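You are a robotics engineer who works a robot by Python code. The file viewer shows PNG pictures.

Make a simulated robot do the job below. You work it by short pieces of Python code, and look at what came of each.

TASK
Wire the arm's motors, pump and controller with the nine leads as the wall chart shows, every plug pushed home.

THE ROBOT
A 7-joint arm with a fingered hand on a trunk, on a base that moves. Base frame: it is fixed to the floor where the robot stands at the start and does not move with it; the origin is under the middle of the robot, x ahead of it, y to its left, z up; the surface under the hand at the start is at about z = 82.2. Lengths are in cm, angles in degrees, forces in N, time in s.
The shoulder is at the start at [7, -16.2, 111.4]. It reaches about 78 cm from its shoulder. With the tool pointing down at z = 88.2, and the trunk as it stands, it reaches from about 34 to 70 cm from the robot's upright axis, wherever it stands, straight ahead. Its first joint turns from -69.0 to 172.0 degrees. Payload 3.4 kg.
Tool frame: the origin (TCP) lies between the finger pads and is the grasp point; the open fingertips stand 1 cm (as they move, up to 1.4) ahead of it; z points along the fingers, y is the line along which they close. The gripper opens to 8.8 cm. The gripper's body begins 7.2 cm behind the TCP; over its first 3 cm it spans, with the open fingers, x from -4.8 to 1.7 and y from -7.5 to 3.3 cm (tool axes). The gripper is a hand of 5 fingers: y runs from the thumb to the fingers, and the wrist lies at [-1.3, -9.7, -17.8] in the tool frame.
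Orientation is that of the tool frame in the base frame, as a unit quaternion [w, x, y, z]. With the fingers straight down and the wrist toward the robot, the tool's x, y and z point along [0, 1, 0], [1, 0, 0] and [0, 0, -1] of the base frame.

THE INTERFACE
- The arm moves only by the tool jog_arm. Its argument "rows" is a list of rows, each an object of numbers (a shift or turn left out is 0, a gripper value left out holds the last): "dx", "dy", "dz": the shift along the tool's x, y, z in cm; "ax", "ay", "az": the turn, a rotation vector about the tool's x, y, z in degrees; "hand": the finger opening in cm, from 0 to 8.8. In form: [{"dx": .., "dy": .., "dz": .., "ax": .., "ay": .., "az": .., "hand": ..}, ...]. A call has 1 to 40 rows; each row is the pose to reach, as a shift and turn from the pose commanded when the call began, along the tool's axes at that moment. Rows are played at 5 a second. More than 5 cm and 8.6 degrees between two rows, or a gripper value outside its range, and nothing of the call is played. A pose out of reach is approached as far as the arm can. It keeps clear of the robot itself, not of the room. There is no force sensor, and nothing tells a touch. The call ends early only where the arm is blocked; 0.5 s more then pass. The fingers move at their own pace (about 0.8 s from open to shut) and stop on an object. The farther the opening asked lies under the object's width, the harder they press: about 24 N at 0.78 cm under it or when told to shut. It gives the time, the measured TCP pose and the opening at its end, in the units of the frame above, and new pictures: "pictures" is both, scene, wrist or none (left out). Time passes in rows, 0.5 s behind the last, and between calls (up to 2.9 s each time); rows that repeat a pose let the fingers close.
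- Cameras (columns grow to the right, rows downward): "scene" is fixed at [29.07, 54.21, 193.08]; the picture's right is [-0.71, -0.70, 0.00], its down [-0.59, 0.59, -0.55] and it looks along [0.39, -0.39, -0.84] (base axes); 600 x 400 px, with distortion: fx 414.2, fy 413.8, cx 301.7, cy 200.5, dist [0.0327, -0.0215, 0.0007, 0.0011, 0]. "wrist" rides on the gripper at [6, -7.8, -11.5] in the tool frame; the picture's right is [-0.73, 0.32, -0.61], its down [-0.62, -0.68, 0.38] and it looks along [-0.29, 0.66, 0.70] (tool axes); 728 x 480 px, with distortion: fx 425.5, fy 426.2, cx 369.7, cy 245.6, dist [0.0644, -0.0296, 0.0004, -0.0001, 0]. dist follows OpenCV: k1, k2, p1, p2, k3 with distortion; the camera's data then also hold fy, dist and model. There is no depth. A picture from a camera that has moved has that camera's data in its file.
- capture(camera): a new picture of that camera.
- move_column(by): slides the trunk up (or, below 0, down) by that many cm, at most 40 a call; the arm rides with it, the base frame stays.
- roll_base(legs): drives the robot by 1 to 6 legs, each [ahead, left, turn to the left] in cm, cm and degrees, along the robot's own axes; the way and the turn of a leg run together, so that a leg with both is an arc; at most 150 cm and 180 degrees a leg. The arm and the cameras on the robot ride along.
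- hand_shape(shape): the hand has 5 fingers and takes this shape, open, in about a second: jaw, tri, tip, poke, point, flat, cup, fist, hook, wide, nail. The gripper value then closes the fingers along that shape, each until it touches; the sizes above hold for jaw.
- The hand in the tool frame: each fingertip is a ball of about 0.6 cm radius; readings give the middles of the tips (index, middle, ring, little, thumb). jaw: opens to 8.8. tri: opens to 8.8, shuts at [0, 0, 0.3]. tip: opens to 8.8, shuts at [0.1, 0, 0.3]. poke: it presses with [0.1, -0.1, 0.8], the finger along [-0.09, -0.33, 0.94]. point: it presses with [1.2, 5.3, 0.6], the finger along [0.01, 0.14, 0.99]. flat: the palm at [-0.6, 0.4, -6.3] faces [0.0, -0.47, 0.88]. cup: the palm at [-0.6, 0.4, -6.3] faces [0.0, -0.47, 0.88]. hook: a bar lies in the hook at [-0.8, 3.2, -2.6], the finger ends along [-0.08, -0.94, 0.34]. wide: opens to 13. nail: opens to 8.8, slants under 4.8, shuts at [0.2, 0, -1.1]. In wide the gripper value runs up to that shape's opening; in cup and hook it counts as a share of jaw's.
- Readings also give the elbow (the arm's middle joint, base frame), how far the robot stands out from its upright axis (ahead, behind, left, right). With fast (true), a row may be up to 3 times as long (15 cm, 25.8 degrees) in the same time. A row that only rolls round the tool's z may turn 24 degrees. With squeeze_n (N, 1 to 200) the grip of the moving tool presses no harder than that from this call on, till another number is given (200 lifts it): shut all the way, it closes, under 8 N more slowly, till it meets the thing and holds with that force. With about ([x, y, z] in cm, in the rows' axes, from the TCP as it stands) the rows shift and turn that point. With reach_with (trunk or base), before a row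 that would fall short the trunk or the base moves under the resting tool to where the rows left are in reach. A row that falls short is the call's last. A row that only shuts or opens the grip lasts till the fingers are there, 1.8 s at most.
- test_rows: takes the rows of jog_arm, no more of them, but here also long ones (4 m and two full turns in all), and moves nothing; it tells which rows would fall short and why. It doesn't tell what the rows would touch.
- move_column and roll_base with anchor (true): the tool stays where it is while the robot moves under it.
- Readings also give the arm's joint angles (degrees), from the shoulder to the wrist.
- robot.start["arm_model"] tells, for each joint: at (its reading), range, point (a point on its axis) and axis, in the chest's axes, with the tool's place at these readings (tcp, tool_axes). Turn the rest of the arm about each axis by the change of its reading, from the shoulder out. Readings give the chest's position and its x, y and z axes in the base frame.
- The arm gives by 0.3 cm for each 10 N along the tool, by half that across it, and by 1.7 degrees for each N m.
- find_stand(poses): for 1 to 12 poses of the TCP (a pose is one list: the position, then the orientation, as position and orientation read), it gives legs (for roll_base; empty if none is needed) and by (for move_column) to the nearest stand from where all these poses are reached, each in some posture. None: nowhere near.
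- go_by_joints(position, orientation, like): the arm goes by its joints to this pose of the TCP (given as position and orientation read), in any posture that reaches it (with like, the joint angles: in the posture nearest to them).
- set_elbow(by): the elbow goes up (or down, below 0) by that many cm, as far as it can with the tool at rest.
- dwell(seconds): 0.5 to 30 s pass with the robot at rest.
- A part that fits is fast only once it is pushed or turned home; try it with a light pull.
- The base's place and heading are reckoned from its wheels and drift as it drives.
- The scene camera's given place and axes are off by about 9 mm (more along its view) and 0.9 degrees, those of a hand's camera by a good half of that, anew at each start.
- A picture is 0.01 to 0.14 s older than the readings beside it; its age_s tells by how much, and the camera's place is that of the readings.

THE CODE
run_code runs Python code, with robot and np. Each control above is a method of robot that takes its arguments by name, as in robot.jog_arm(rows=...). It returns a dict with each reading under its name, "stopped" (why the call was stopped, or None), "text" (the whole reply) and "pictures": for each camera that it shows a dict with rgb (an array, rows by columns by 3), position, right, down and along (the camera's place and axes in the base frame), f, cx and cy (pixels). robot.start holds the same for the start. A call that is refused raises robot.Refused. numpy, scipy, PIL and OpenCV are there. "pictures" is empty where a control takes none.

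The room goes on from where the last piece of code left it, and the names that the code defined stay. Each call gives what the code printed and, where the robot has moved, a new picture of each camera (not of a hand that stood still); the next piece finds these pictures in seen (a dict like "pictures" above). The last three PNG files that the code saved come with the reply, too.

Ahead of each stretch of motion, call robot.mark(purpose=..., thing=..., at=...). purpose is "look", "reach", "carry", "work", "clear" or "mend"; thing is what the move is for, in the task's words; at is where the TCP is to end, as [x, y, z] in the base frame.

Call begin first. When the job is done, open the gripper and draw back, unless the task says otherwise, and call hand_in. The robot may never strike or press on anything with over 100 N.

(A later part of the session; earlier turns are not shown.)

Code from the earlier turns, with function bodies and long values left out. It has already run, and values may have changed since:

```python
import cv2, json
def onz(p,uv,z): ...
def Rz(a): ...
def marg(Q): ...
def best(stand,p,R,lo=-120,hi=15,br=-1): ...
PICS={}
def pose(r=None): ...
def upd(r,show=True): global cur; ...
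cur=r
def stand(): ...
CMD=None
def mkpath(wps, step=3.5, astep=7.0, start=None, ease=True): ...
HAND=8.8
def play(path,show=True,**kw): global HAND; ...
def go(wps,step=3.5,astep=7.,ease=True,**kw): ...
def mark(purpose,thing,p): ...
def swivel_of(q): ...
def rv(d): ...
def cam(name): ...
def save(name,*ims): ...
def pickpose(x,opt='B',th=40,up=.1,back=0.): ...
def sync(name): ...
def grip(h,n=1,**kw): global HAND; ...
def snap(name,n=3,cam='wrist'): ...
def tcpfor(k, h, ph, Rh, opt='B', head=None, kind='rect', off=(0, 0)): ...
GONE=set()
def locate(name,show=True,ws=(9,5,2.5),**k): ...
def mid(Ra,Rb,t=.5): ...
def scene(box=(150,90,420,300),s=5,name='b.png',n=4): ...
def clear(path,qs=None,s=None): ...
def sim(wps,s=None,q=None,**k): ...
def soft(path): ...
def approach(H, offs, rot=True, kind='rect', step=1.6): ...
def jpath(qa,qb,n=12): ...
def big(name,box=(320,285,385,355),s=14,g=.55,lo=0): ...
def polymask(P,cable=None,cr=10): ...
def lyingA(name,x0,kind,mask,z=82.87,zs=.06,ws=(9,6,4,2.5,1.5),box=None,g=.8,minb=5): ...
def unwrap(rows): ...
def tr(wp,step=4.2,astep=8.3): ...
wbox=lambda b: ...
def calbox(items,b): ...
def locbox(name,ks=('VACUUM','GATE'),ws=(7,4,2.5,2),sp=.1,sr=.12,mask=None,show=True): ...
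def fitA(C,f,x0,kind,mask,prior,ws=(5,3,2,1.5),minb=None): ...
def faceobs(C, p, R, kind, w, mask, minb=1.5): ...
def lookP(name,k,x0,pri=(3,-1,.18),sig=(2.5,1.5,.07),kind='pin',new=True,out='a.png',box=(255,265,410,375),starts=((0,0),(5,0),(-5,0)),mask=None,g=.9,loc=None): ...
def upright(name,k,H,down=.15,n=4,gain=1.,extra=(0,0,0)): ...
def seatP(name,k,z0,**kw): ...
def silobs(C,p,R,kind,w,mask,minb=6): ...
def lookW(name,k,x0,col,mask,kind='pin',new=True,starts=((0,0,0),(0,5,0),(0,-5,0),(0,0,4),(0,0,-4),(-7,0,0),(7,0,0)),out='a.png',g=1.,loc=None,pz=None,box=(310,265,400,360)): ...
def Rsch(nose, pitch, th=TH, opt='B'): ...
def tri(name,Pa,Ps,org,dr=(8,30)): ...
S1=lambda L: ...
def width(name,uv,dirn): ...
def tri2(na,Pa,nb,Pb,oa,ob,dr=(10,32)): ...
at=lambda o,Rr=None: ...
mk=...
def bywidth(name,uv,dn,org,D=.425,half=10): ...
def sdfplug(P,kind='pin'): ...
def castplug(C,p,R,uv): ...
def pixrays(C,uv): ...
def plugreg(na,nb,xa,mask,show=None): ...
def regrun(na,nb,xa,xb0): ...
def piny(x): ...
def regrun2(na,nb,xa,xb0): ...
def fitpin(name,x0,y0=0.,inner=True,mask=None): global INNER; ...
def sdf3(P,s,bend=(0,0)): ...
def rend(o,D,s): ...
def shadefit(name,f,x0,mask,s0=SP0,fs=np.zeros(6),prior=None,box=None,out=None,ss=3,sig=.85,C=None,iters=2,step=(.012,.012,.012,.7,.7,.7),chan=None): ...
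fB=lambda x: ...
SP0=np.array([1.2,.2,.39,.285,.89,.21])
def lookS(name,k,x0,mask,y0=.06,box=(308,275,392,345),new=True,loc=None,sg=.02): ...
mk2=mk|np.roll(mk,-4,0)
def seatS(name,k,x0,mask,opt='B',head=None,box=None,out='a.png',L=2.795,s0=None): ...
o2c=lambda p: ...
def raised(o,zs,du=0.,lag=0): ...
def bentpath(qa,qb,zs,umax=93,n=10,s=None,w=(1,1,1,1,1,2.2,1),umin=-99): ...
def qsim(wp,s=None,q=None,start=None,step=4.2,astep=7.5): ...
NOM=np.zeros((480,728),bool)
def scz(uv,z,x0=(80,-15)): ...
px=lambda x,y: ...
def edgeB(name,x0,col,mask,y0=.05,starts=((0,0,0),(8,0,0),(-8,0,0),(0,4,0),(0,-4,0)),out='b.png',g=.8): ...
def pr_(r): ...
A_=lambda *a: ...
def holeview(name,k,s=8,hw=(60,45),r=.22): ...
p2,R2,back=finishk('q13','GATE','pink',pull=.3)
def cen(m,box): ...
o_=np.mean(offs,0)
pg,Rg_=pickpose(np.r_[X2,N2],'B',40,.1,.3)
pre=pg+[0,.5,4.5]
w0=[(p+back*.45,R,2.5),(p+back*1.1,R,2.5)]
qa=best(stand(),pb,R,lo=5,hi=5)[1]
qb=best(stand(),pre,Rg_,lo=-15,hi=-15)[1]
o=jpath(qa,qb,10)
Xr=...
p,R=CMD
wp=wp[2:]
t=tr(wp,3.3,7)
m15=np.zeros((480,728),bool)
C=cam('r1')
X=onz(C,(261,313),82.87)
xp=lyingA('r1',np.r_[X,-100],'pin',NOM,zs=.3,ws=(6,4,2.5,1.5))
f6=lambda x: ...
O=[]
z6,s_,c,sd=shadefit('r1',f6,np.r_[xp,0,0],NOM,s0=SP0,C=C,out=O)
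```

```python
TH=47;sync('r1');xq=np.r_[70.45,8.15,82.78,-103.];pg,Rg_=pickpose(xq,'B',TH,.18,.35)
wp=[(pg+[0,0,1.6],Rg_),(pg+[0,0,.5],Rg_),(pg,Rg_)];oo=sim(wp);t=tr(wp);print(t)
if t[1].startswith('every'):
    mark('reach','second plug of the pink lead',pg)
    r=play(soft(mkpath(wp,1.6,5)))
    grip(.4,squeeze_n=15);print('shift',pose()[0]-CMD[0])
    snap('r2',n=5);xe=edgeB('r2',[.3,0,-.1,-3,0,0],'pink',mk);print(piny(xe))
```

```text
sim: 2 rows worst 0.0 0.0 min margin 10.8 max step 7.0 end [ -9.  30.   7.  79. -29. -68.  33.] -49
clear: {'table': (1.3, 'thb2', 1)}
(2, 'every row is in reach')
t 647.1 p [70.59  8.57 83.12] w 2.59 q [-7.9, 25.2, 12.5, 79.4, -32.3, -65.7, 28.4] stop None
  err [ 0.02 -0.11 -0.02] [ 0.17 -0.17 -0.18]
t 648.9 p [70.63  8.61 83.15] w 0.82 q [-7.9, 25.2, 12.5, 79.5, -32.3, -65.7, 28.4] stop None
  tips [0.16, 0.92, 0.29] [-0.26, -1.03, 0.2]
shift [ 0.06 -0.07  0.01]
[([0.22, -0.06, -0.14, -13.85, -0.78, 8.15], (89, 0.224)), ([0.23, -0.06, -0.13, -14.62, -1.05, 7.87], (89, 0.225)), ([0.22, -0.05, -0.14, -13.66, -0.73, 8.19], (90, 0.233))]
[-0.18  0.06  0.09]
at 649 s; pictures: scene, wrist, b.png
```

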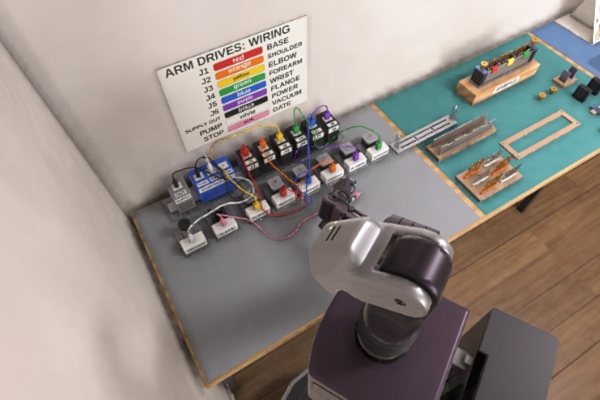

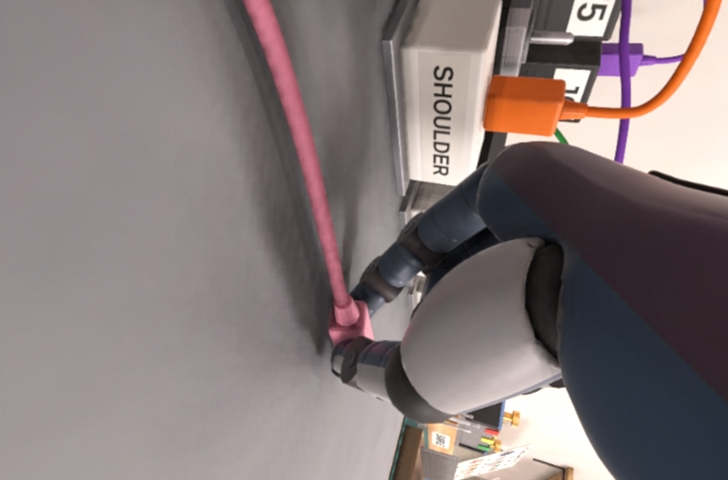

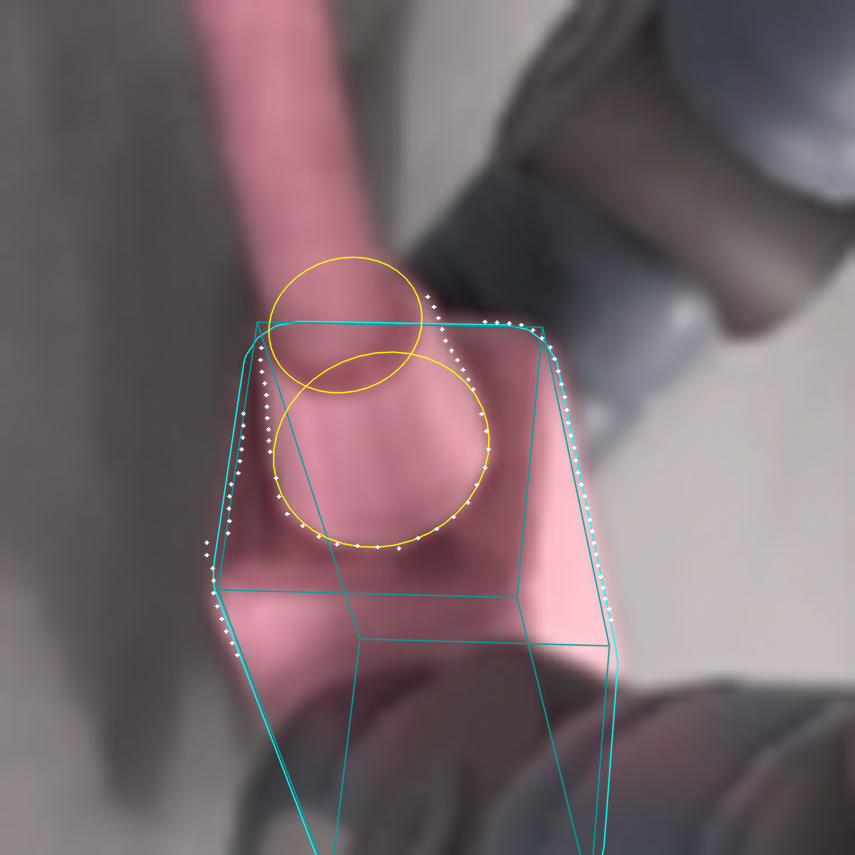

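```python
p,R=CMD;HD=20
pS,RS=tcpfor('STOP',3.5,*fB(np.array([.2,0,0,0,-14,0.])),'B',HD,'pin',off=(-1,-1.5));print(pS,RS[:,2])
def carryS(start,q=None,v=0):
    R0s=start[1]
    return [(A_(69,14,89.5),o[8][1]),(A_(68.5,22,93.5),o[6][1]),(A_(70,30,97),o[4][1]),(A_(76,35,101),Rsch(-150,85,40)),(A_(87,37,102),Rsch(-158,92,40)),(pS,RS)]
st=(p+[0,.5,3],R);wp=carryS(st);r=qsim([st]+wp,step=3.2,astep=7);pr_(r);print(tr([st]+wp,3.2,7))
for a,b in zip(r['path'][::3],r['o'][::3]): print(a[0].round(),b[0].round(),round(swivel_of(b[0])),round(marg(b[0])),round(best(stand(),a[0],a[1],lo=-60,hi=5)[0]))
mark('carry','pink lead plug to STOP',pS)
r=play([(p+[0,0,.6],R,HAND),(p+[0,.2,1.7],R,HAND),(st[0],R,HAND)])
snap('r3',n=5);print(PICS['r3']['tips'][[0,4]]);xe=edgeB('r3',xe,'pink',mk);print(piny(xe))
```

```text
[96.15 37.89 97.88] [ 0.79  0.29 -0.54]
{'n': np.int64(26), 'err': np.float64(0.0), 'm': np.float64(0.0), 'jump': np.float64(10.6), 'q': array([ 32.1,  19.1,  -8.6,  60.2, -35.2, -53. , 135.4]), 'sw': np.float64(-23.9)}
(26, 'every row is in reach')
[71.  9. 86.] [-10.  28.  11.  86. -28. -71.  27.] -46 10 27
[70. 11. 88.] [-16.  33.   9.  98. -21. -76.  40.] -53 5 24
[69. 15. 90.] [-21.  32.   9. 109. -21. -79.  57.] -53 2 21
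[69. 23. 94.] [-18.  19.   9. 121. -31. -81.  63.] -31 0 16
[70. 30. 97.] [-12.  12.   3. 125. -37. -81.  79.] -19 0 11
[ 74.  34. 100.] [ -6.  12.   6. 125. -27. -81.  91.] -17 0 10
[ 80.  36. 102.] [  4.  13.   6. 115. -25. -76. 102.] -15 5 13
[ 88.  37. 102.] [ 17.  16.   1.  95. -29. -70. 114.] -17 11 20
[94. 38. 99.] [ 28.  19.  -6.  71. -33. -58. 129.] -22 23 30
t 650.0 p [70.51  9.36 86.14] w 0.75 q [-9.4, 25.7, 13.7, 87.4, -30.1, -71.3, 23.8] stop None
  err [-0.06  0.17 -0.  ] [-0.08 -0.07 -0.13]
[[ 0.26  0.92  0.34]
 [ 0.34 -1.    0.17]]
[([-0.01, -0.06, -0.35, 2.41, 2.35, -1.42], (85, 0.169)), ([-0.12, -0.06, -0.35, 1.83, 4.17, 2.85], (83, 0.161)), ([-0.12, -0.06, -0.35, 1.71, 4.18, 2.99], (83, 0.162))]
[0.02 0.07 0.29]
at 650 s; pictures: scene, wrist, b.png
```

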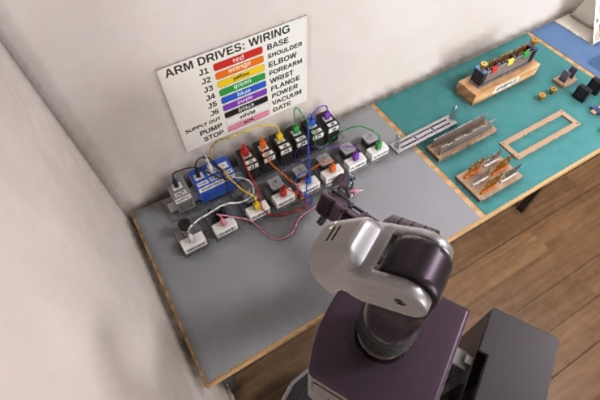

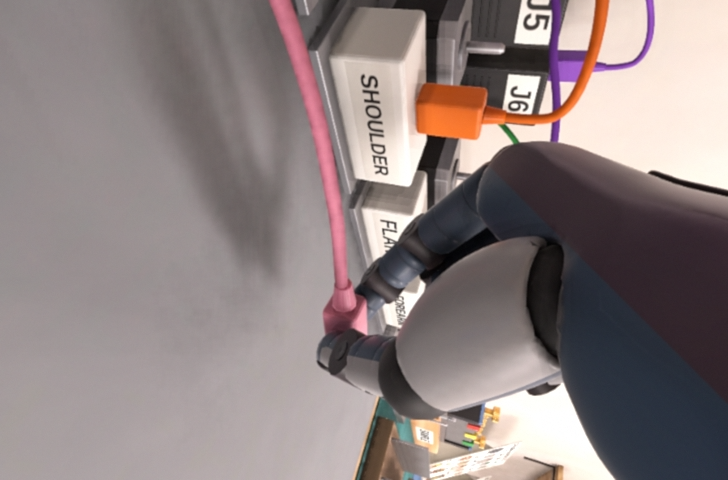

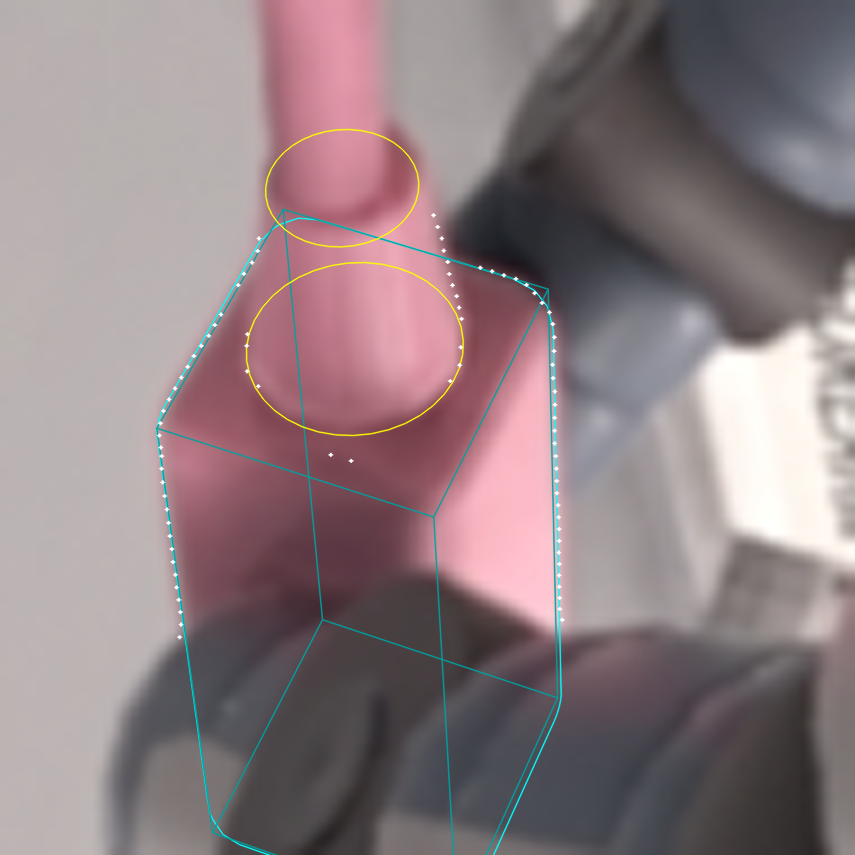

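```python
wp=[(A_(69,15,90),o[8][1]),(A_(68.5,23,94),o[6][1]),(A_(70,31,98),o[4][1]),(A_(76,36,102),Rsch(-152,88,40))]
t=tr(wp,3,7);print(t)
if t[1].startswith('every'):
    ok=go(wp,step=3,astep=7);snap('r4',n=4);scene((180,140,340,260),6,'a.png',n=3);print(PICS['r4']['tips'][[0,4]])
```

```text
(18, 'every row is in reach')
t 654.2 p [ 76.18  36.11 102.  ] w 0.67 q [-0.3, 0.6, 13.0, 123.3, -27.6, -72.3, 89.7] stop None
  err [0.18 0.11 0.  ] [ 0.1   0.02 -0.08]
[[ 0.16  0.93  0.26]
 [ 0.34 -1.    0.17]]
at 655 s; pictures: scene, wrist, a.png
```

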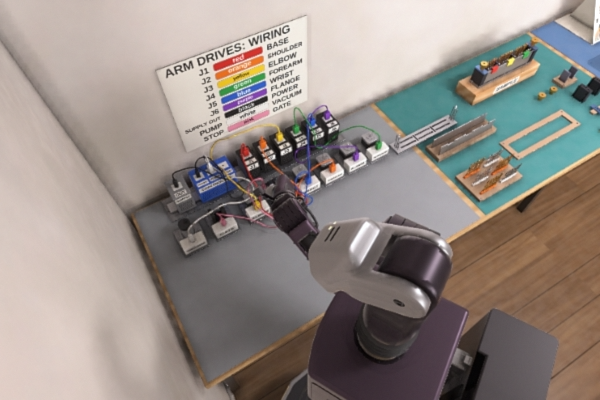

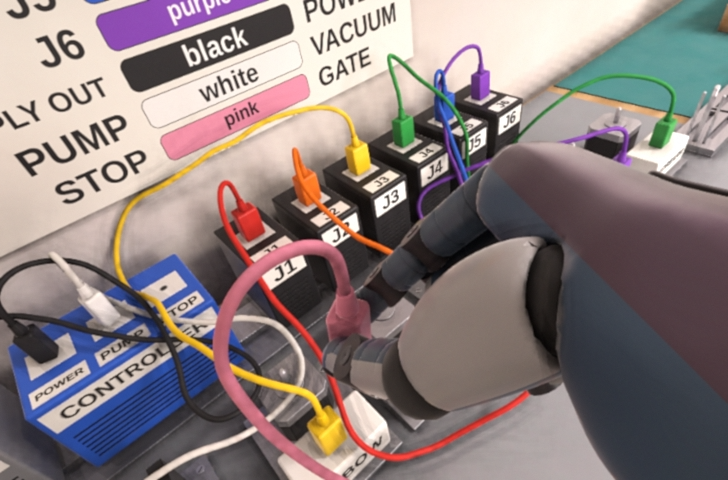

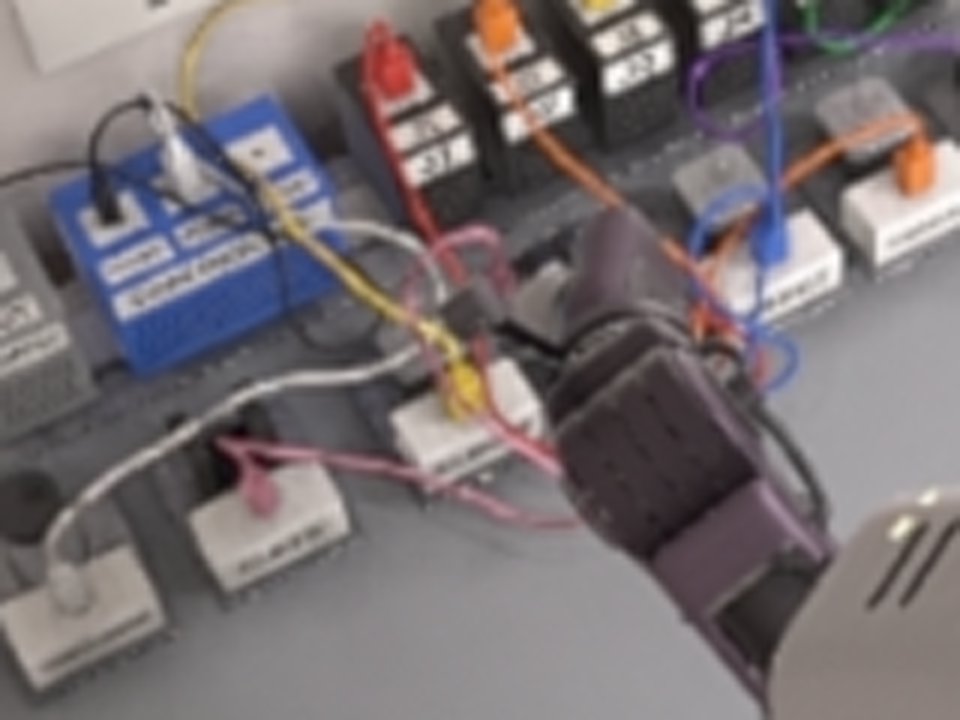

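```python
locate('r4');MP=np.array([.22,0,.27])
xe=edgeB('r4',[0,-.05,-.3,0,2,0],'pink',mk,y0=0.05);H=lookS('r4','STOP',xe,mk2,new=False,box=(305,262,392,350),y0=.05,sg=.05)
for hd in(5,10,15,20,25):
    print(hd,[int(best(stand(),*tcpfor('STOP',h,H[1],H[2],'B',hd,'pin'),lo=-45,hi=5)[0]) for h in(3,0,-2.4)])
X=tri('r4',[(222,190),(235,235),(270,300),(300,330),(325,370)],[(243.0,143.5),(244,152),(247,165),(251,177),(256,187),(259,196)],np.zeros(3)) if False else None
```

```text
r4 352 med 0.18 [-0.1  -0.05 -0.06  0.    0.01 -0.08] +- [0.02 0.02 0.03]
[([0.05, -0.03, -0.28, 13.76, 2.75, -0.24], (79, 0.342)), ([0.07, -0.03, -0.28, 13.95, 2.48, -0.78], (79, 0.354)), ([0.07, -0.07, -0.26, 6.81, 2.97, 0.52], (77, 0.444))]
r4 [ 0.09  0.02 -0.31  8.18  4.27  1.49] 0.249 pinch [-0.25  0.01  0.13] load [ 0.11 -0.14  0.27]
  tip-socket [-20.46  -3.14   7.77] tilt [ 2.78 -8.9  -0.36]
5 [21, 25, -99]
10 [23, 29, 18]
15 [25, 31, 28]
20 [28, 33, 33]
25 [30, 34, 36]
at 655 s; pictures: b.png, a.png
```

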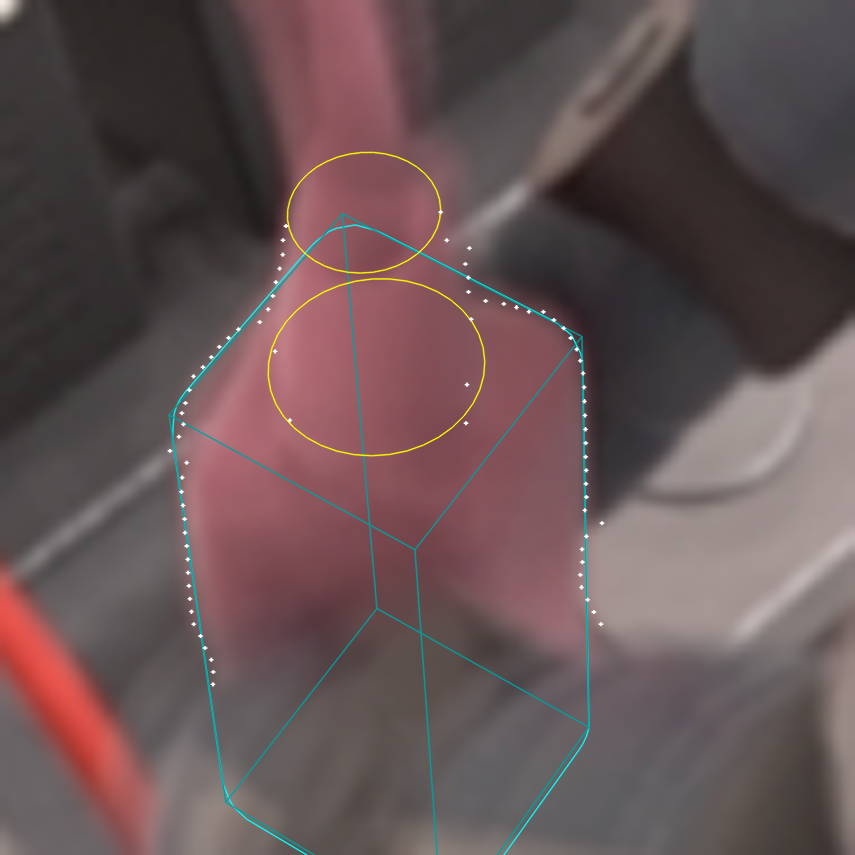

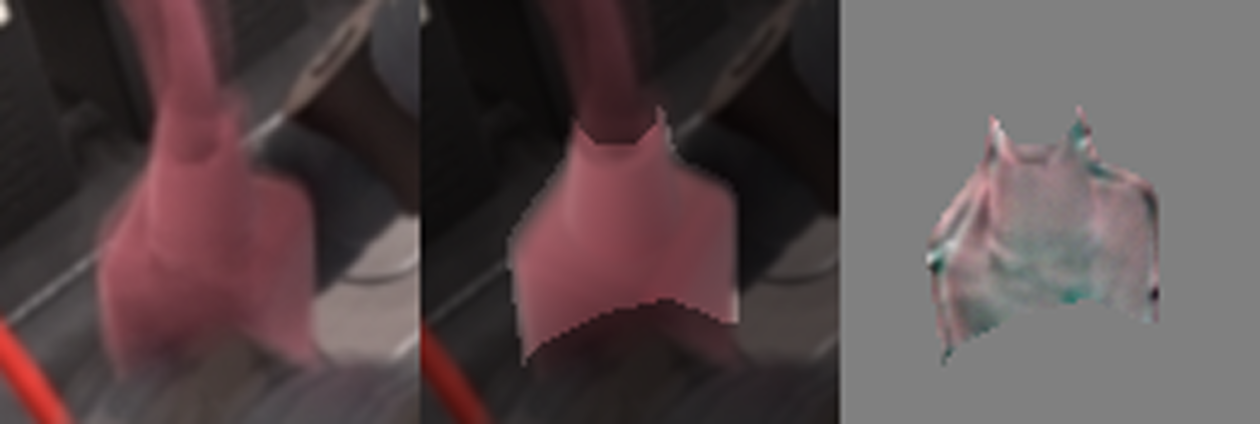

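```python
fr=[robot.capture(camera='wrist') for i in range(6)];print([f['taken'] for f in fr])
ims=[cv2.resize(((f['pictures']['wrist']['rgb'][270:385,305:410]/255.)**.6*255).astype(np.uint8),None,fx=4,fy=4,interpolation=cv2.INTER_CUBIC) for f in fr]
save('a.png',np.vstack([np.hstack(ims[:3]),np.hstack(ims[3:])]))
```

```text
['', '', '', '', '', '']
at 655 s; pictures: a.png
```

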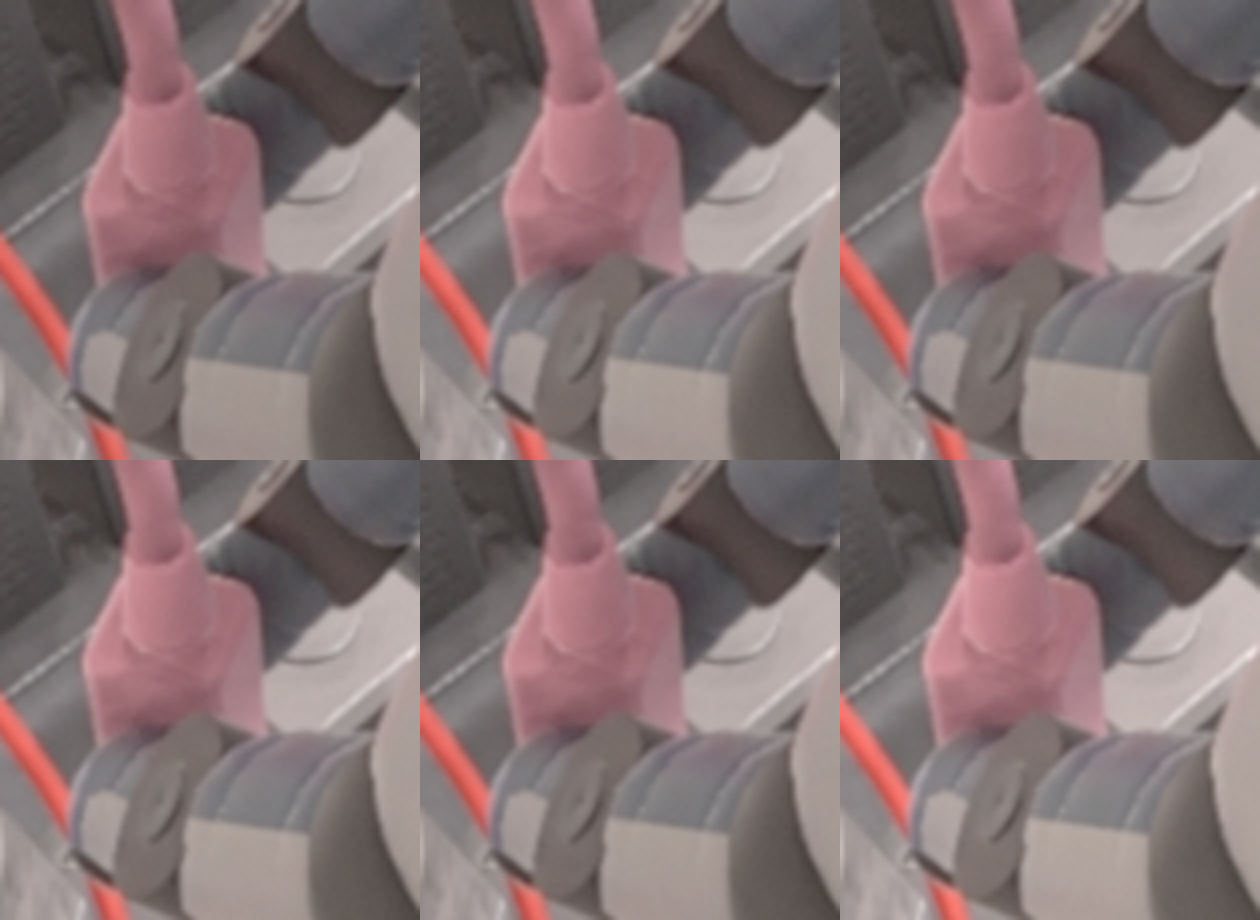

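```python
MP=np.array([.03,0,.33]);snap('r5',n=8);locate('r5')
xe=edgeB('r5',[0.1,-.05,-.2,0,2,0],'pink',mk,y0=0.05);H=lookS('r5','STOP',xe,mk,new=False,box=(305,262,392,350),y0=.05,sg=.05)
```

```text
r5 370 med 0.19 [-0.11 -0.06 -0.06 -0.02  0.01 -0.08] +- [0.02 0.02 0.03]
[([0.25, -0.08, -0.23, 5.36, -1.1, -4.6], (75, 0.265)), ([0.25, -0.08, -0.23, 5.35, -1.07, -4.54], (75, 0.266)), ([0.25, -0.08, -0.23, 5.27, -1.13, -4.55], (74, 0.28))]
r5 [ 0.28 -0.04 -0.24  1.88  0.17 -1.92] 0.31 pinch [-0.26  0.04  0.17] load [ 0.11 -0.14  0.27]
  tip-socket [-20.79  -3.05   7.55] tilt [ 3.96 -3.89  6.1 ]
at 655 s; pictures: b.png, a.png
```

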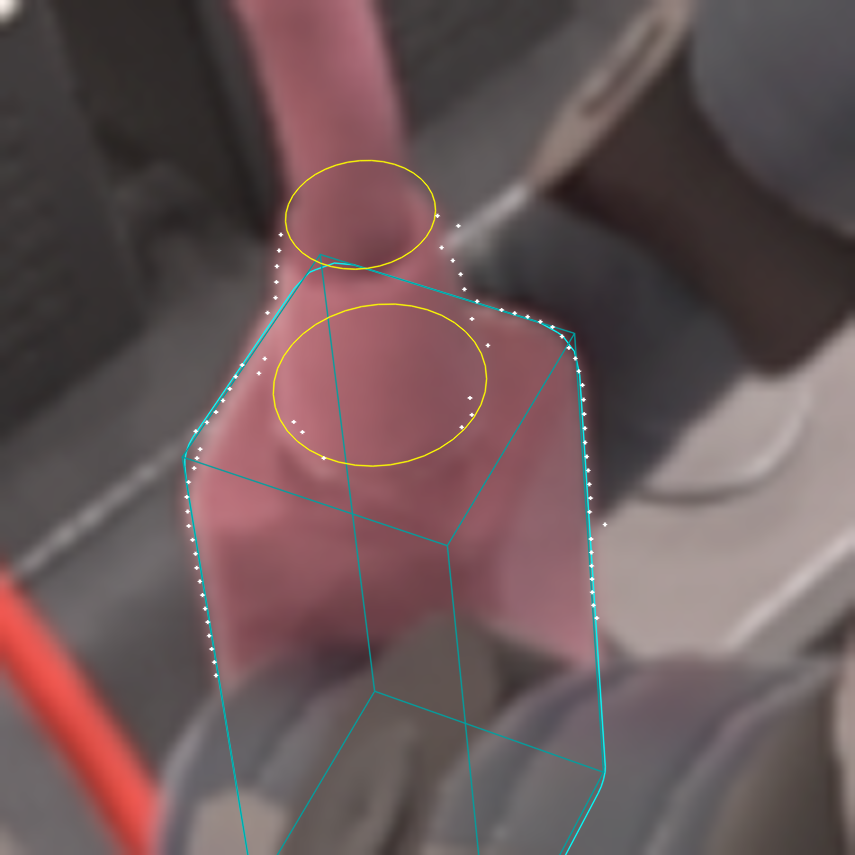

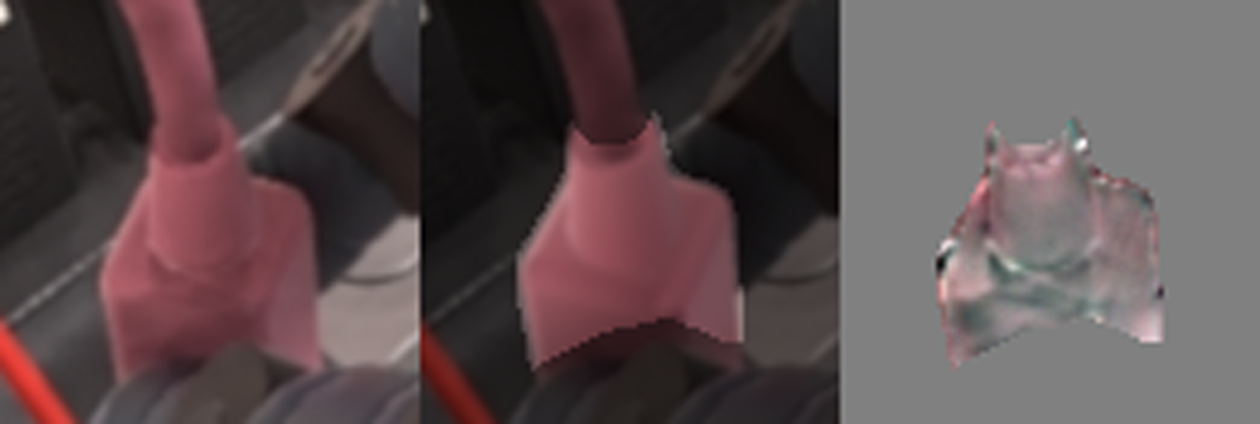

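```python
HD=15;sync('r5');pS,RS=tcpfor('STOP',2.5,H[1],H[2],'B',HD,'pin',off=(.1,-.8));print(pS,RS[:,2],RS[:,1])
wp=[(A_(86,37.5,102),mid(CMD[1],RS,.6)),(A_(94.5,38.5,100.3),RS),(pS,RS)];oo=sim(wp,step=2.8);t=tr(wp,2.8,6);print(t)
if t[1].startswith('every'):
    mark('carry','pink lead plug to STOP',pS);r=play(soft(mkpath(wp,2.8,6)))
    snap('r6',n=8);locate('r6');print(PICS['r6']['tips'][[0,4]]);save('c.png',holeview('r6','STOP'));scene((180,140,300,250),8,'b.png',n=3)
```

```text
[97.11 38.54 97.02] [ 0.66  0.17 -0.73] [ 0.29 -0.96  0.03]
sim: 10 rows worst 0.0 0.0 min margin 5.1 max step 10.0 end [ 44.  17. -11.  45. -31. -61. 126.] -22
clear: {}
(10, 'every row is in reach')
t 658.5 p [97.32 38.44 96.97] w 0.82 q [44.0, 7.9, 11.6, 45.1, -49.0, -54.5, 116.8] stop None
  err [ 0.21 -0.1  -0.05] [-0.1  -0.04  0.07]
  r6 51 med 0.13 [-0.03 -0.02  0.05  0.05 -0.05 -0.05] +- [0.01 0.01 0.03]
[[ 0.25  0.89  0.34]
 [ 0.54 -0.98  0.27]]
at 659 s; pictures: scene, wrist, c.png, b.png
```

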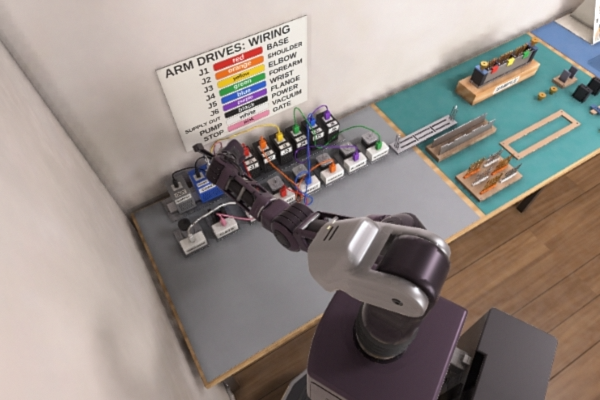

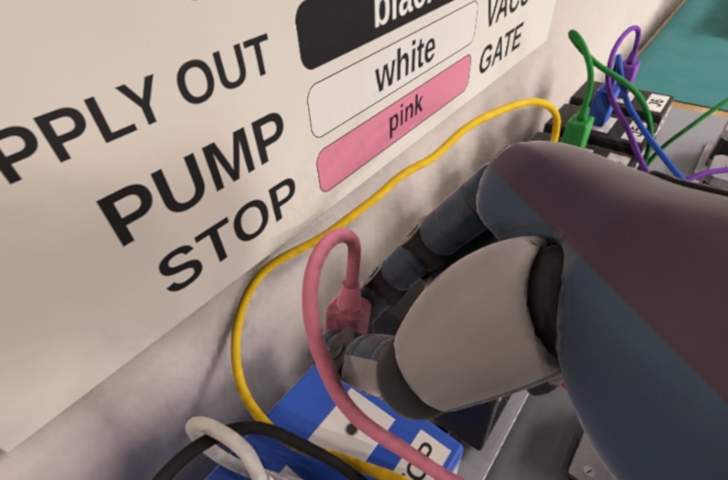

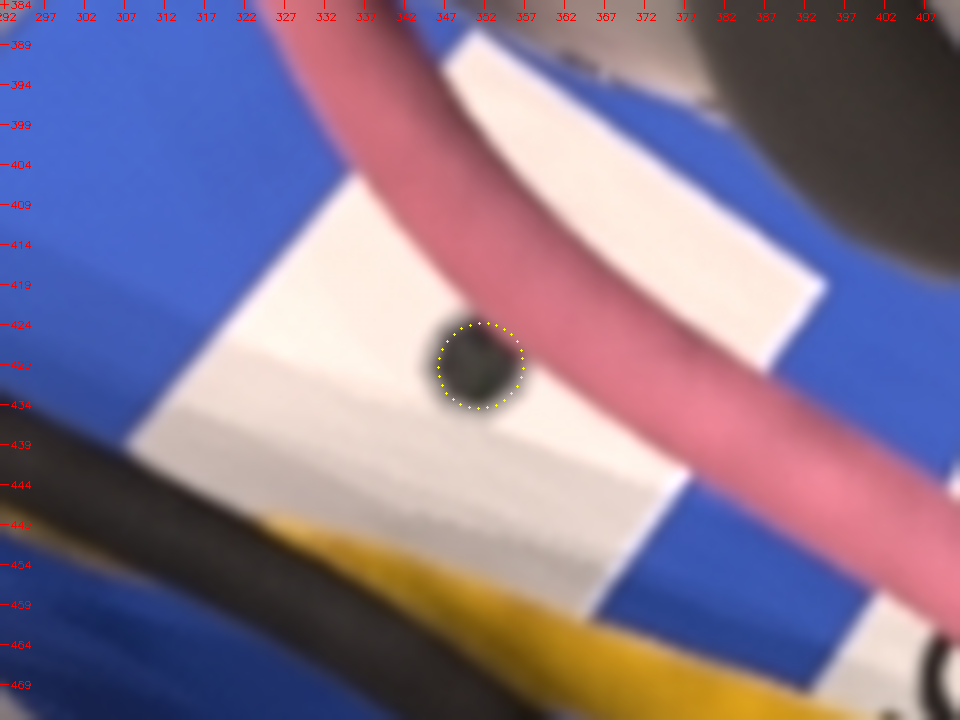

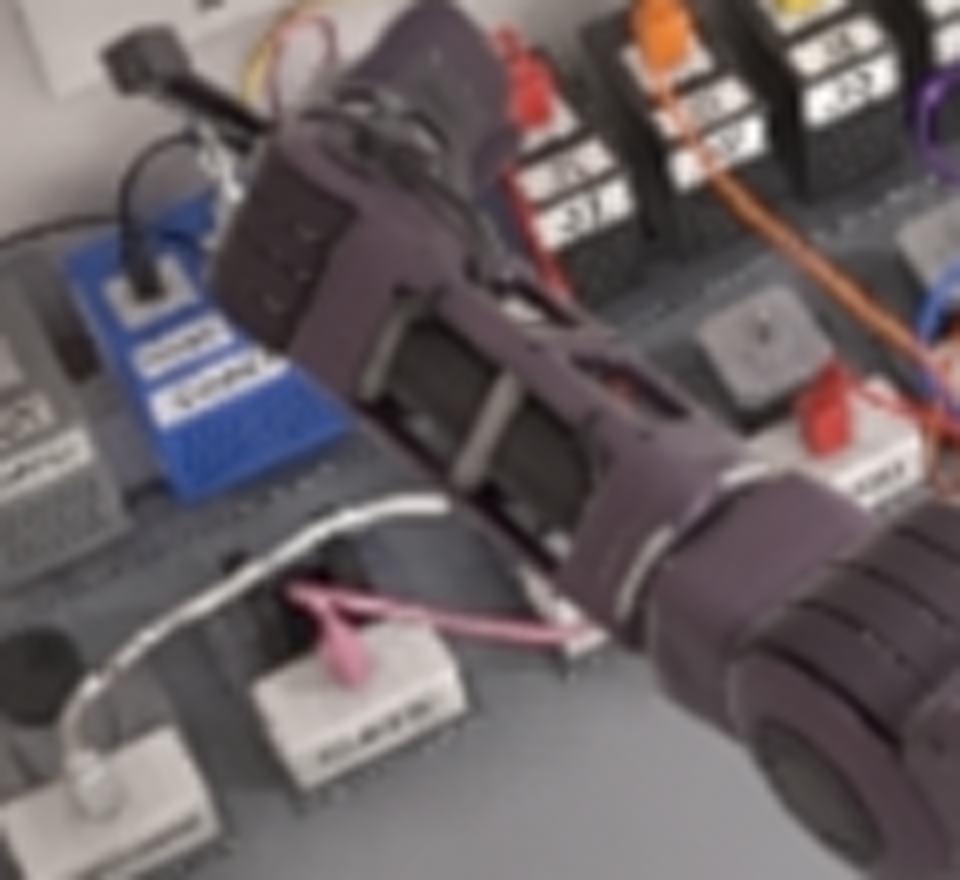

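```python
snap('r7',n=8);locate('r7');bx=(295,260,415,385)
save('c.png',np.hstack([big('r6',bx,5,.5),big('r7',bx,5,.5)]))
```

```text
r7 51 med 0.13 [-0.03 -0.02  0.05  0.06 -0.05 -0.05] +- [0.01 0.01 0.03]
at 659 s; pictures: c.png
```

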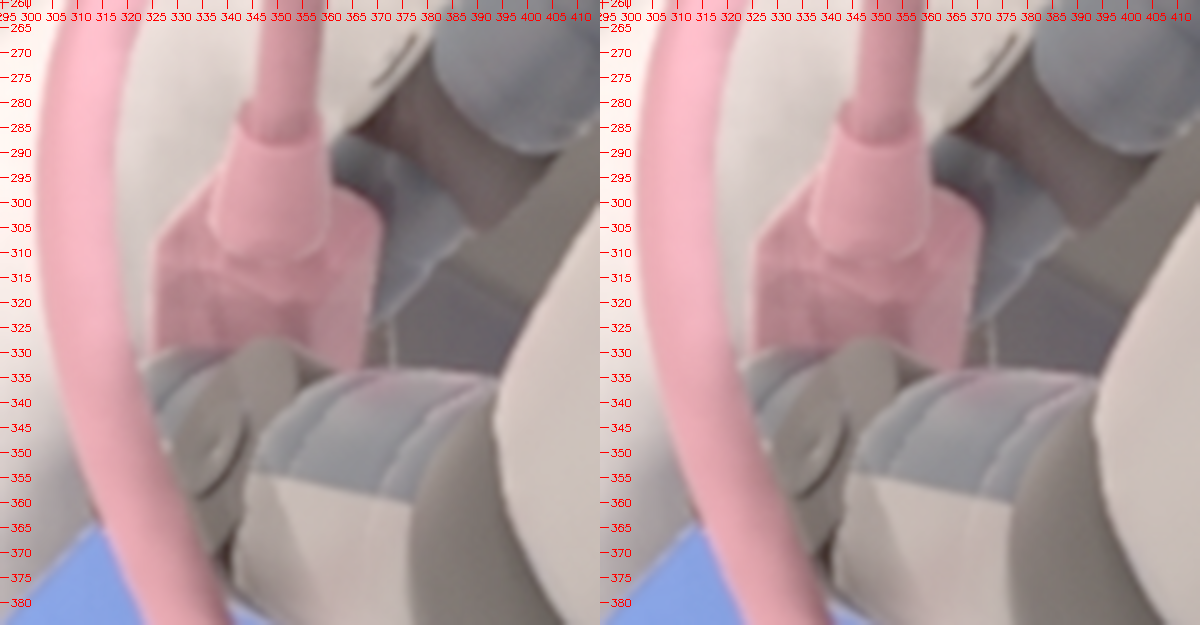

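```python
T=PICS['r7']['tips'];MP=(T[0]+T[4])/2;MP[1]=0
mr=np.zeros((480,728),np.uint8);cv2.fillPoly(mr,[np.array([(295,255),(322,255),(320,300),(321,331),(328,328),(342,328),(347,326),(353,327),(364,332),(380,333),(394,334),(420,334),(420,400),(295,400)])],1);mr=mr>0
xe=edgeB('r7',[0.0,-.05,-.25,8,10,-2],'pink',mr,y0=0.05,g=.5);H=lookS('r7','STOP',xe,mr,new=False,box=(315,268,385,340),y0=.05,sg=.05)
```

```text
[([0.0, -0.05, -0.34, 10.22, 8.66, -1.65], (77, 0.207)), ([0.0, -0.05, -0.34, 10.17, 8.66, -1.65], (77, 0.214)), ([0.0, -0.05, -0.34, 10.18, 8.66, -1.65], (77, 0.219))]
r7 [ 0.01 -0.11 -0.35 11.18  7.33 -6.44] 0.284 pinch [-0.27  0.08 -0.01] load [ 0.29 -0.26  0.29]
  tip-socket [ 0.72 -0.55  2.83] tilt [ 6.32 -5.87 -9.18]
at 659 s; pictures: b.png, a.png
```

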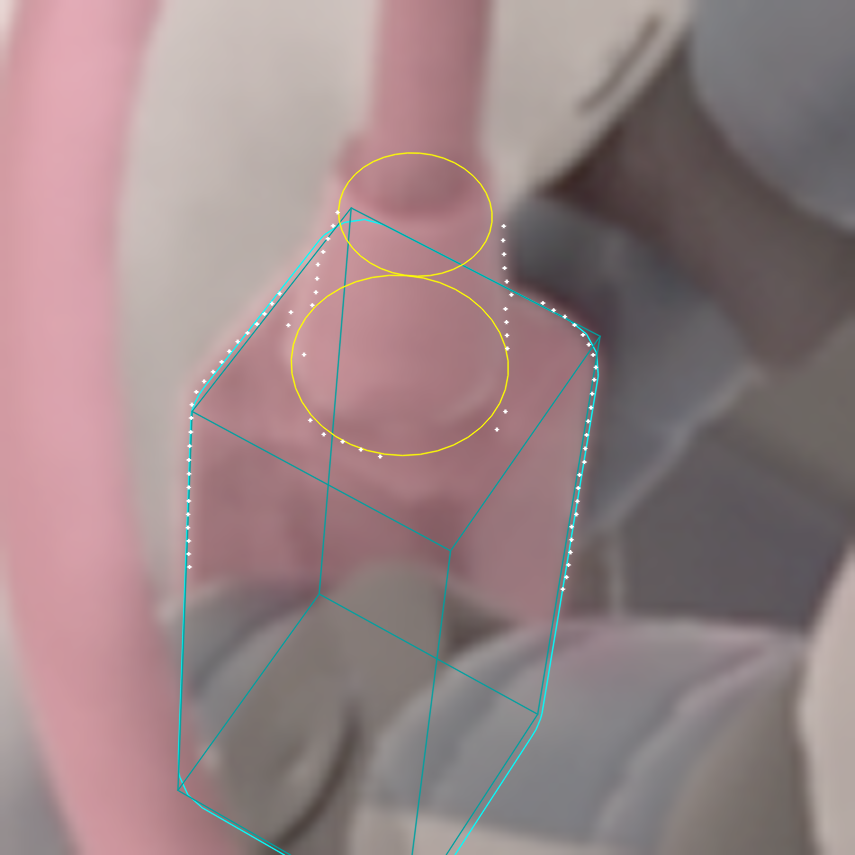

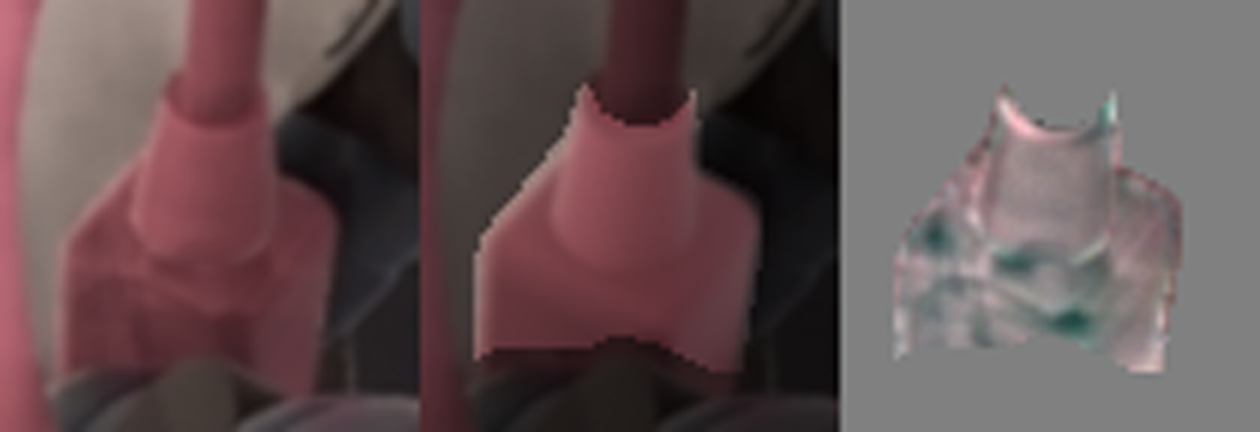

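```python
H=lookS('r7','STOP',H[0],mr,new=False,box=(315,268,385,340),y0=.05,sg=.05)
H2=H[:4]+(H[4]*[.7,.5,0],)
p,R=CMD;R2=rv(-H2[4])@R;tp=H[1]+H[2][:,0]*2.795;t0=p+R@tp-H[3];wq=[(t0+np.array(o_2,float)-R2@tp,R2) for o_2 in[(.2,-.15,1.4),(0,0,-2.4)]];oo=sim(wq);t=tr(wq);print(t)
if t[1].startswith('every'):
    mark('carry','pink lead plug to STOP',t0+[0,0,.6]-R2@tp)
    r=approach(H2,[(.2,-.15,1.4),(0,0,.6)],kind='pin',step=1.2)
    snap('r8',n=2);snap('r8',n=8);locate('r8');print(PICS['r8']['tips'][[0,4]]);save('c.png',big('r8',bx,6,.5))
```

```text
r7 [ 0.02 -0.15 -0.34 10.67  6.22 -9.07] 0.263 pinch [-0.29  0.11 -0.03] load [ 0.29 -0.26  0.29]
  tip-socket [ 0.62 -0.4   2.83] tilt [ 8.53 -4.07 -8.69]
sim: 3 rows worst 0.23 0.17 min margin 11.9 max step 18.0 end [ 54.  10. -10.  14. -50. -49. 140.] -15
clear: {'drives': (1.0, 'thb2', 2)}
(2, 'would fall short: row 2 (row 2: the arm is stretched; short by 0.6 cm and 0.0 degrees; the last pose is in reach with the trunk mo')
at 659 s; pictures: scene, wrist, a.png
```

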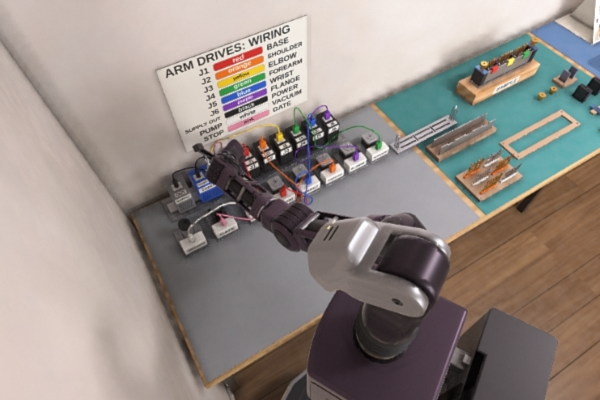

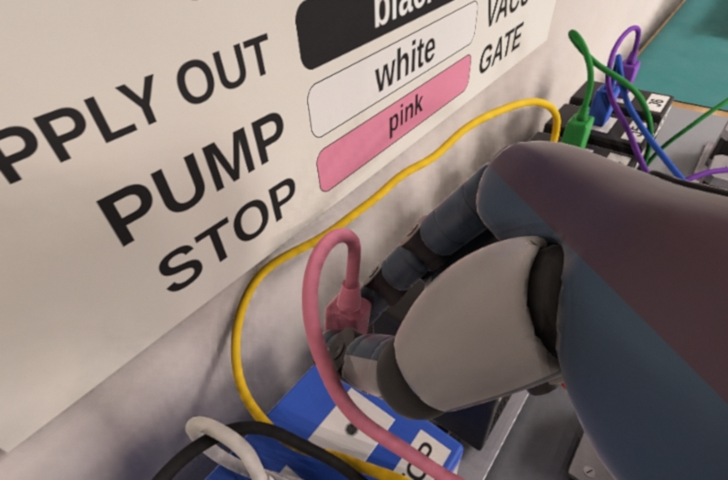

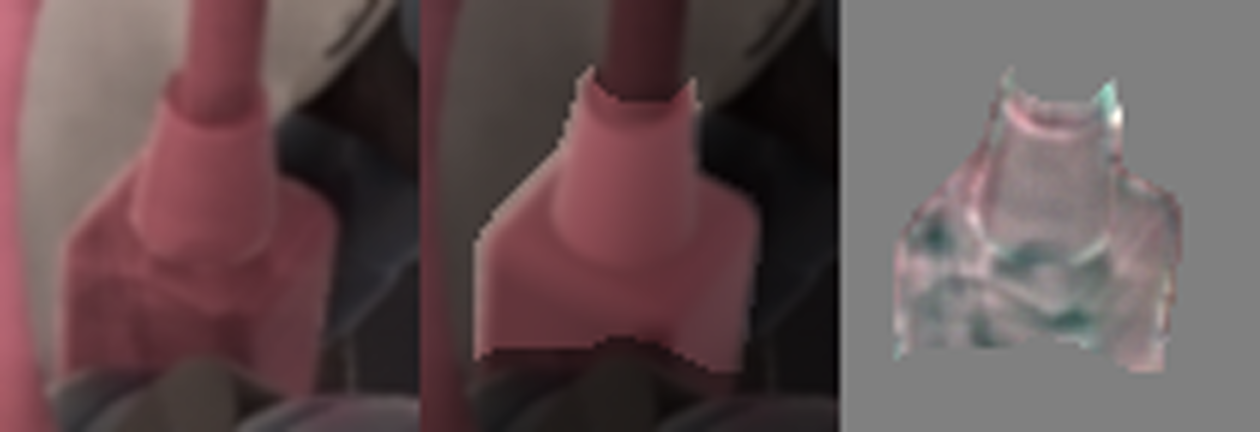

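```python
s=stand()
for dz in(0,-3,-5,-7): print(dz,[(int(m),int(q[3])) if q is not None else None for m,q,_ in [best((s[0],s[1],s[2],s[3]+dz),a,b,lo=-30,hi=5) for a,b in [CMD]+wq]])
mark('carry','pink lead plug to STOP',CMD[0])
r=upd(robot.move_column(by=-5.,anchor=True));print(stand(),pose()[0]-CMD[0],r['stopped'])
snap('r8',n=2);snap('r8',n=8);locate('r8');print(PICS['r8']['tips'][[0,4]]);save('c.png',big('r8',bx,6,.5))
```

```text
0 [(27, 45), (26, 36), None]
-3 [(22, 53), (22, 46), (27, 34)]
-5 [(19, 57), (19, 51), (24, 42)]
-7 [(16, 60), (16, 55), (21, 47)]
t 660.1 p [97.22 38.6  97.04] w 0.77 q [43.6, 7.7, 11.5, 56.6, -44.2, -62.3, 107.7] stop None
(np.float64(20.134809423270905), np.float64(42.830344961120275), 27.4, np.float64(127.26)) [0.11 0.06 0.02] None
  r8 50 med 0.12 [ 0.   -0.06  0.1   0.04 -0.04 -0.06] +- [0.01 0.01 0.03]
[[ 0.09  0.89  0.25]
 [ 0.   -1.05  0.16]]
at 660 s; pictures: scene, wrist, c.png
```

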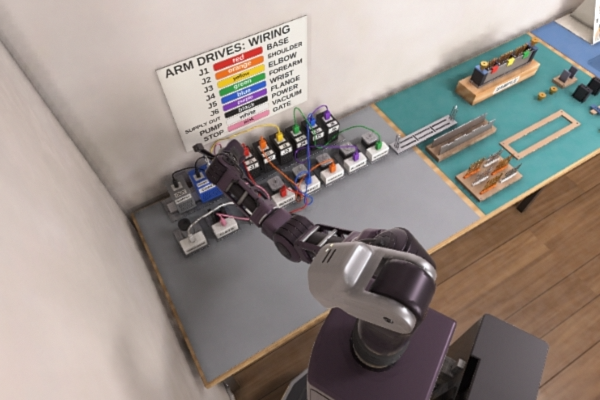

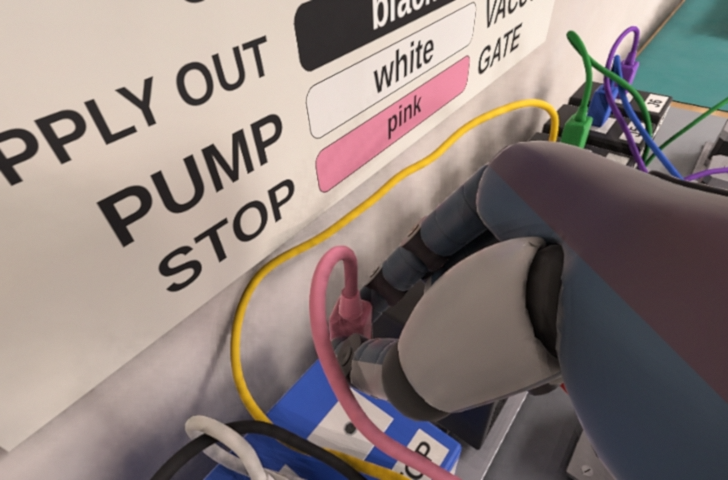

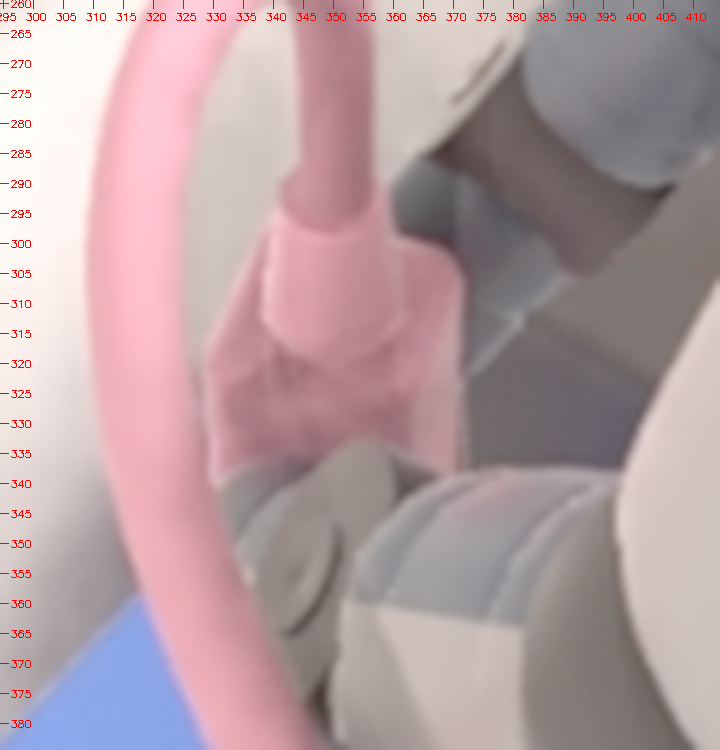

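```python
MP=np.array([.03,0,.33])
mr=polymask([(295,250),(332,250),(326,290),(326,320),(329,338),(340,335),(349,334),(355,332),(362,335),(370,337),(396,337),(420,337),(420,400),(295,400)])
def convS(name,k,x,mask,n=3,**kw):
    for i in range(n):
        H=lookS(name,k,x,mask,new=False,**kw);d=abs(H[0][3:]-x[3:])[1:].max();x=H[0]
        if d<.35: break
    return H
xe=edgeB('r8',[0.25,-.05,-.2,0,6,-2],'pink',mr,y0=0.05,g=.5);H=convS('r8','STOP',xe,mr,box=(318,275,385,345),y0=.05,sg=.03)
```

```text
[([0.38, -0.12, -0.14, -5.7, 0.43, -10.31], (75, 0.215)), ([0.38, -0.12, -0.15, -5.65, 0.62, -10.27], (74, 0.216)), ([0.38, -0.12, -0.15, -5.69, 0.62, -10.26], (74, 0.222))]
r8 [ 0.36 -0.12 -0.15 -4.52  0.95 -7.34] 0.431 pinch [-0.35  0.07  0.09] load [ 0.19 -0.25  0.36]
  tip-socket [ 0.08 -0.61  2.54] tilt [5.37 0.72 6.41]
r8 [ 0.34 -0.12 -0.16 -4.2   2.02 -5.07] 0.347 pinch [-0.33  0.09  0.09] load [ 0.19 -0.25  0.36]
  tip-socket [ 0.17 -0.7   2.55] tilt [ 3.48 -0.94  6.11]
r8 [ 0.31 -0.11 -0.16 -4.75  2.35 -3.75] 0.342 pinch [-0.3   0.08  0.09] load [ 0.19 -0.25  0.36]
  tip-socket [ 0.21 -0.77  2.58] tilt [ 2.3  -1.61  6.67]
at 660 s; pictures: b.png, a.png
```

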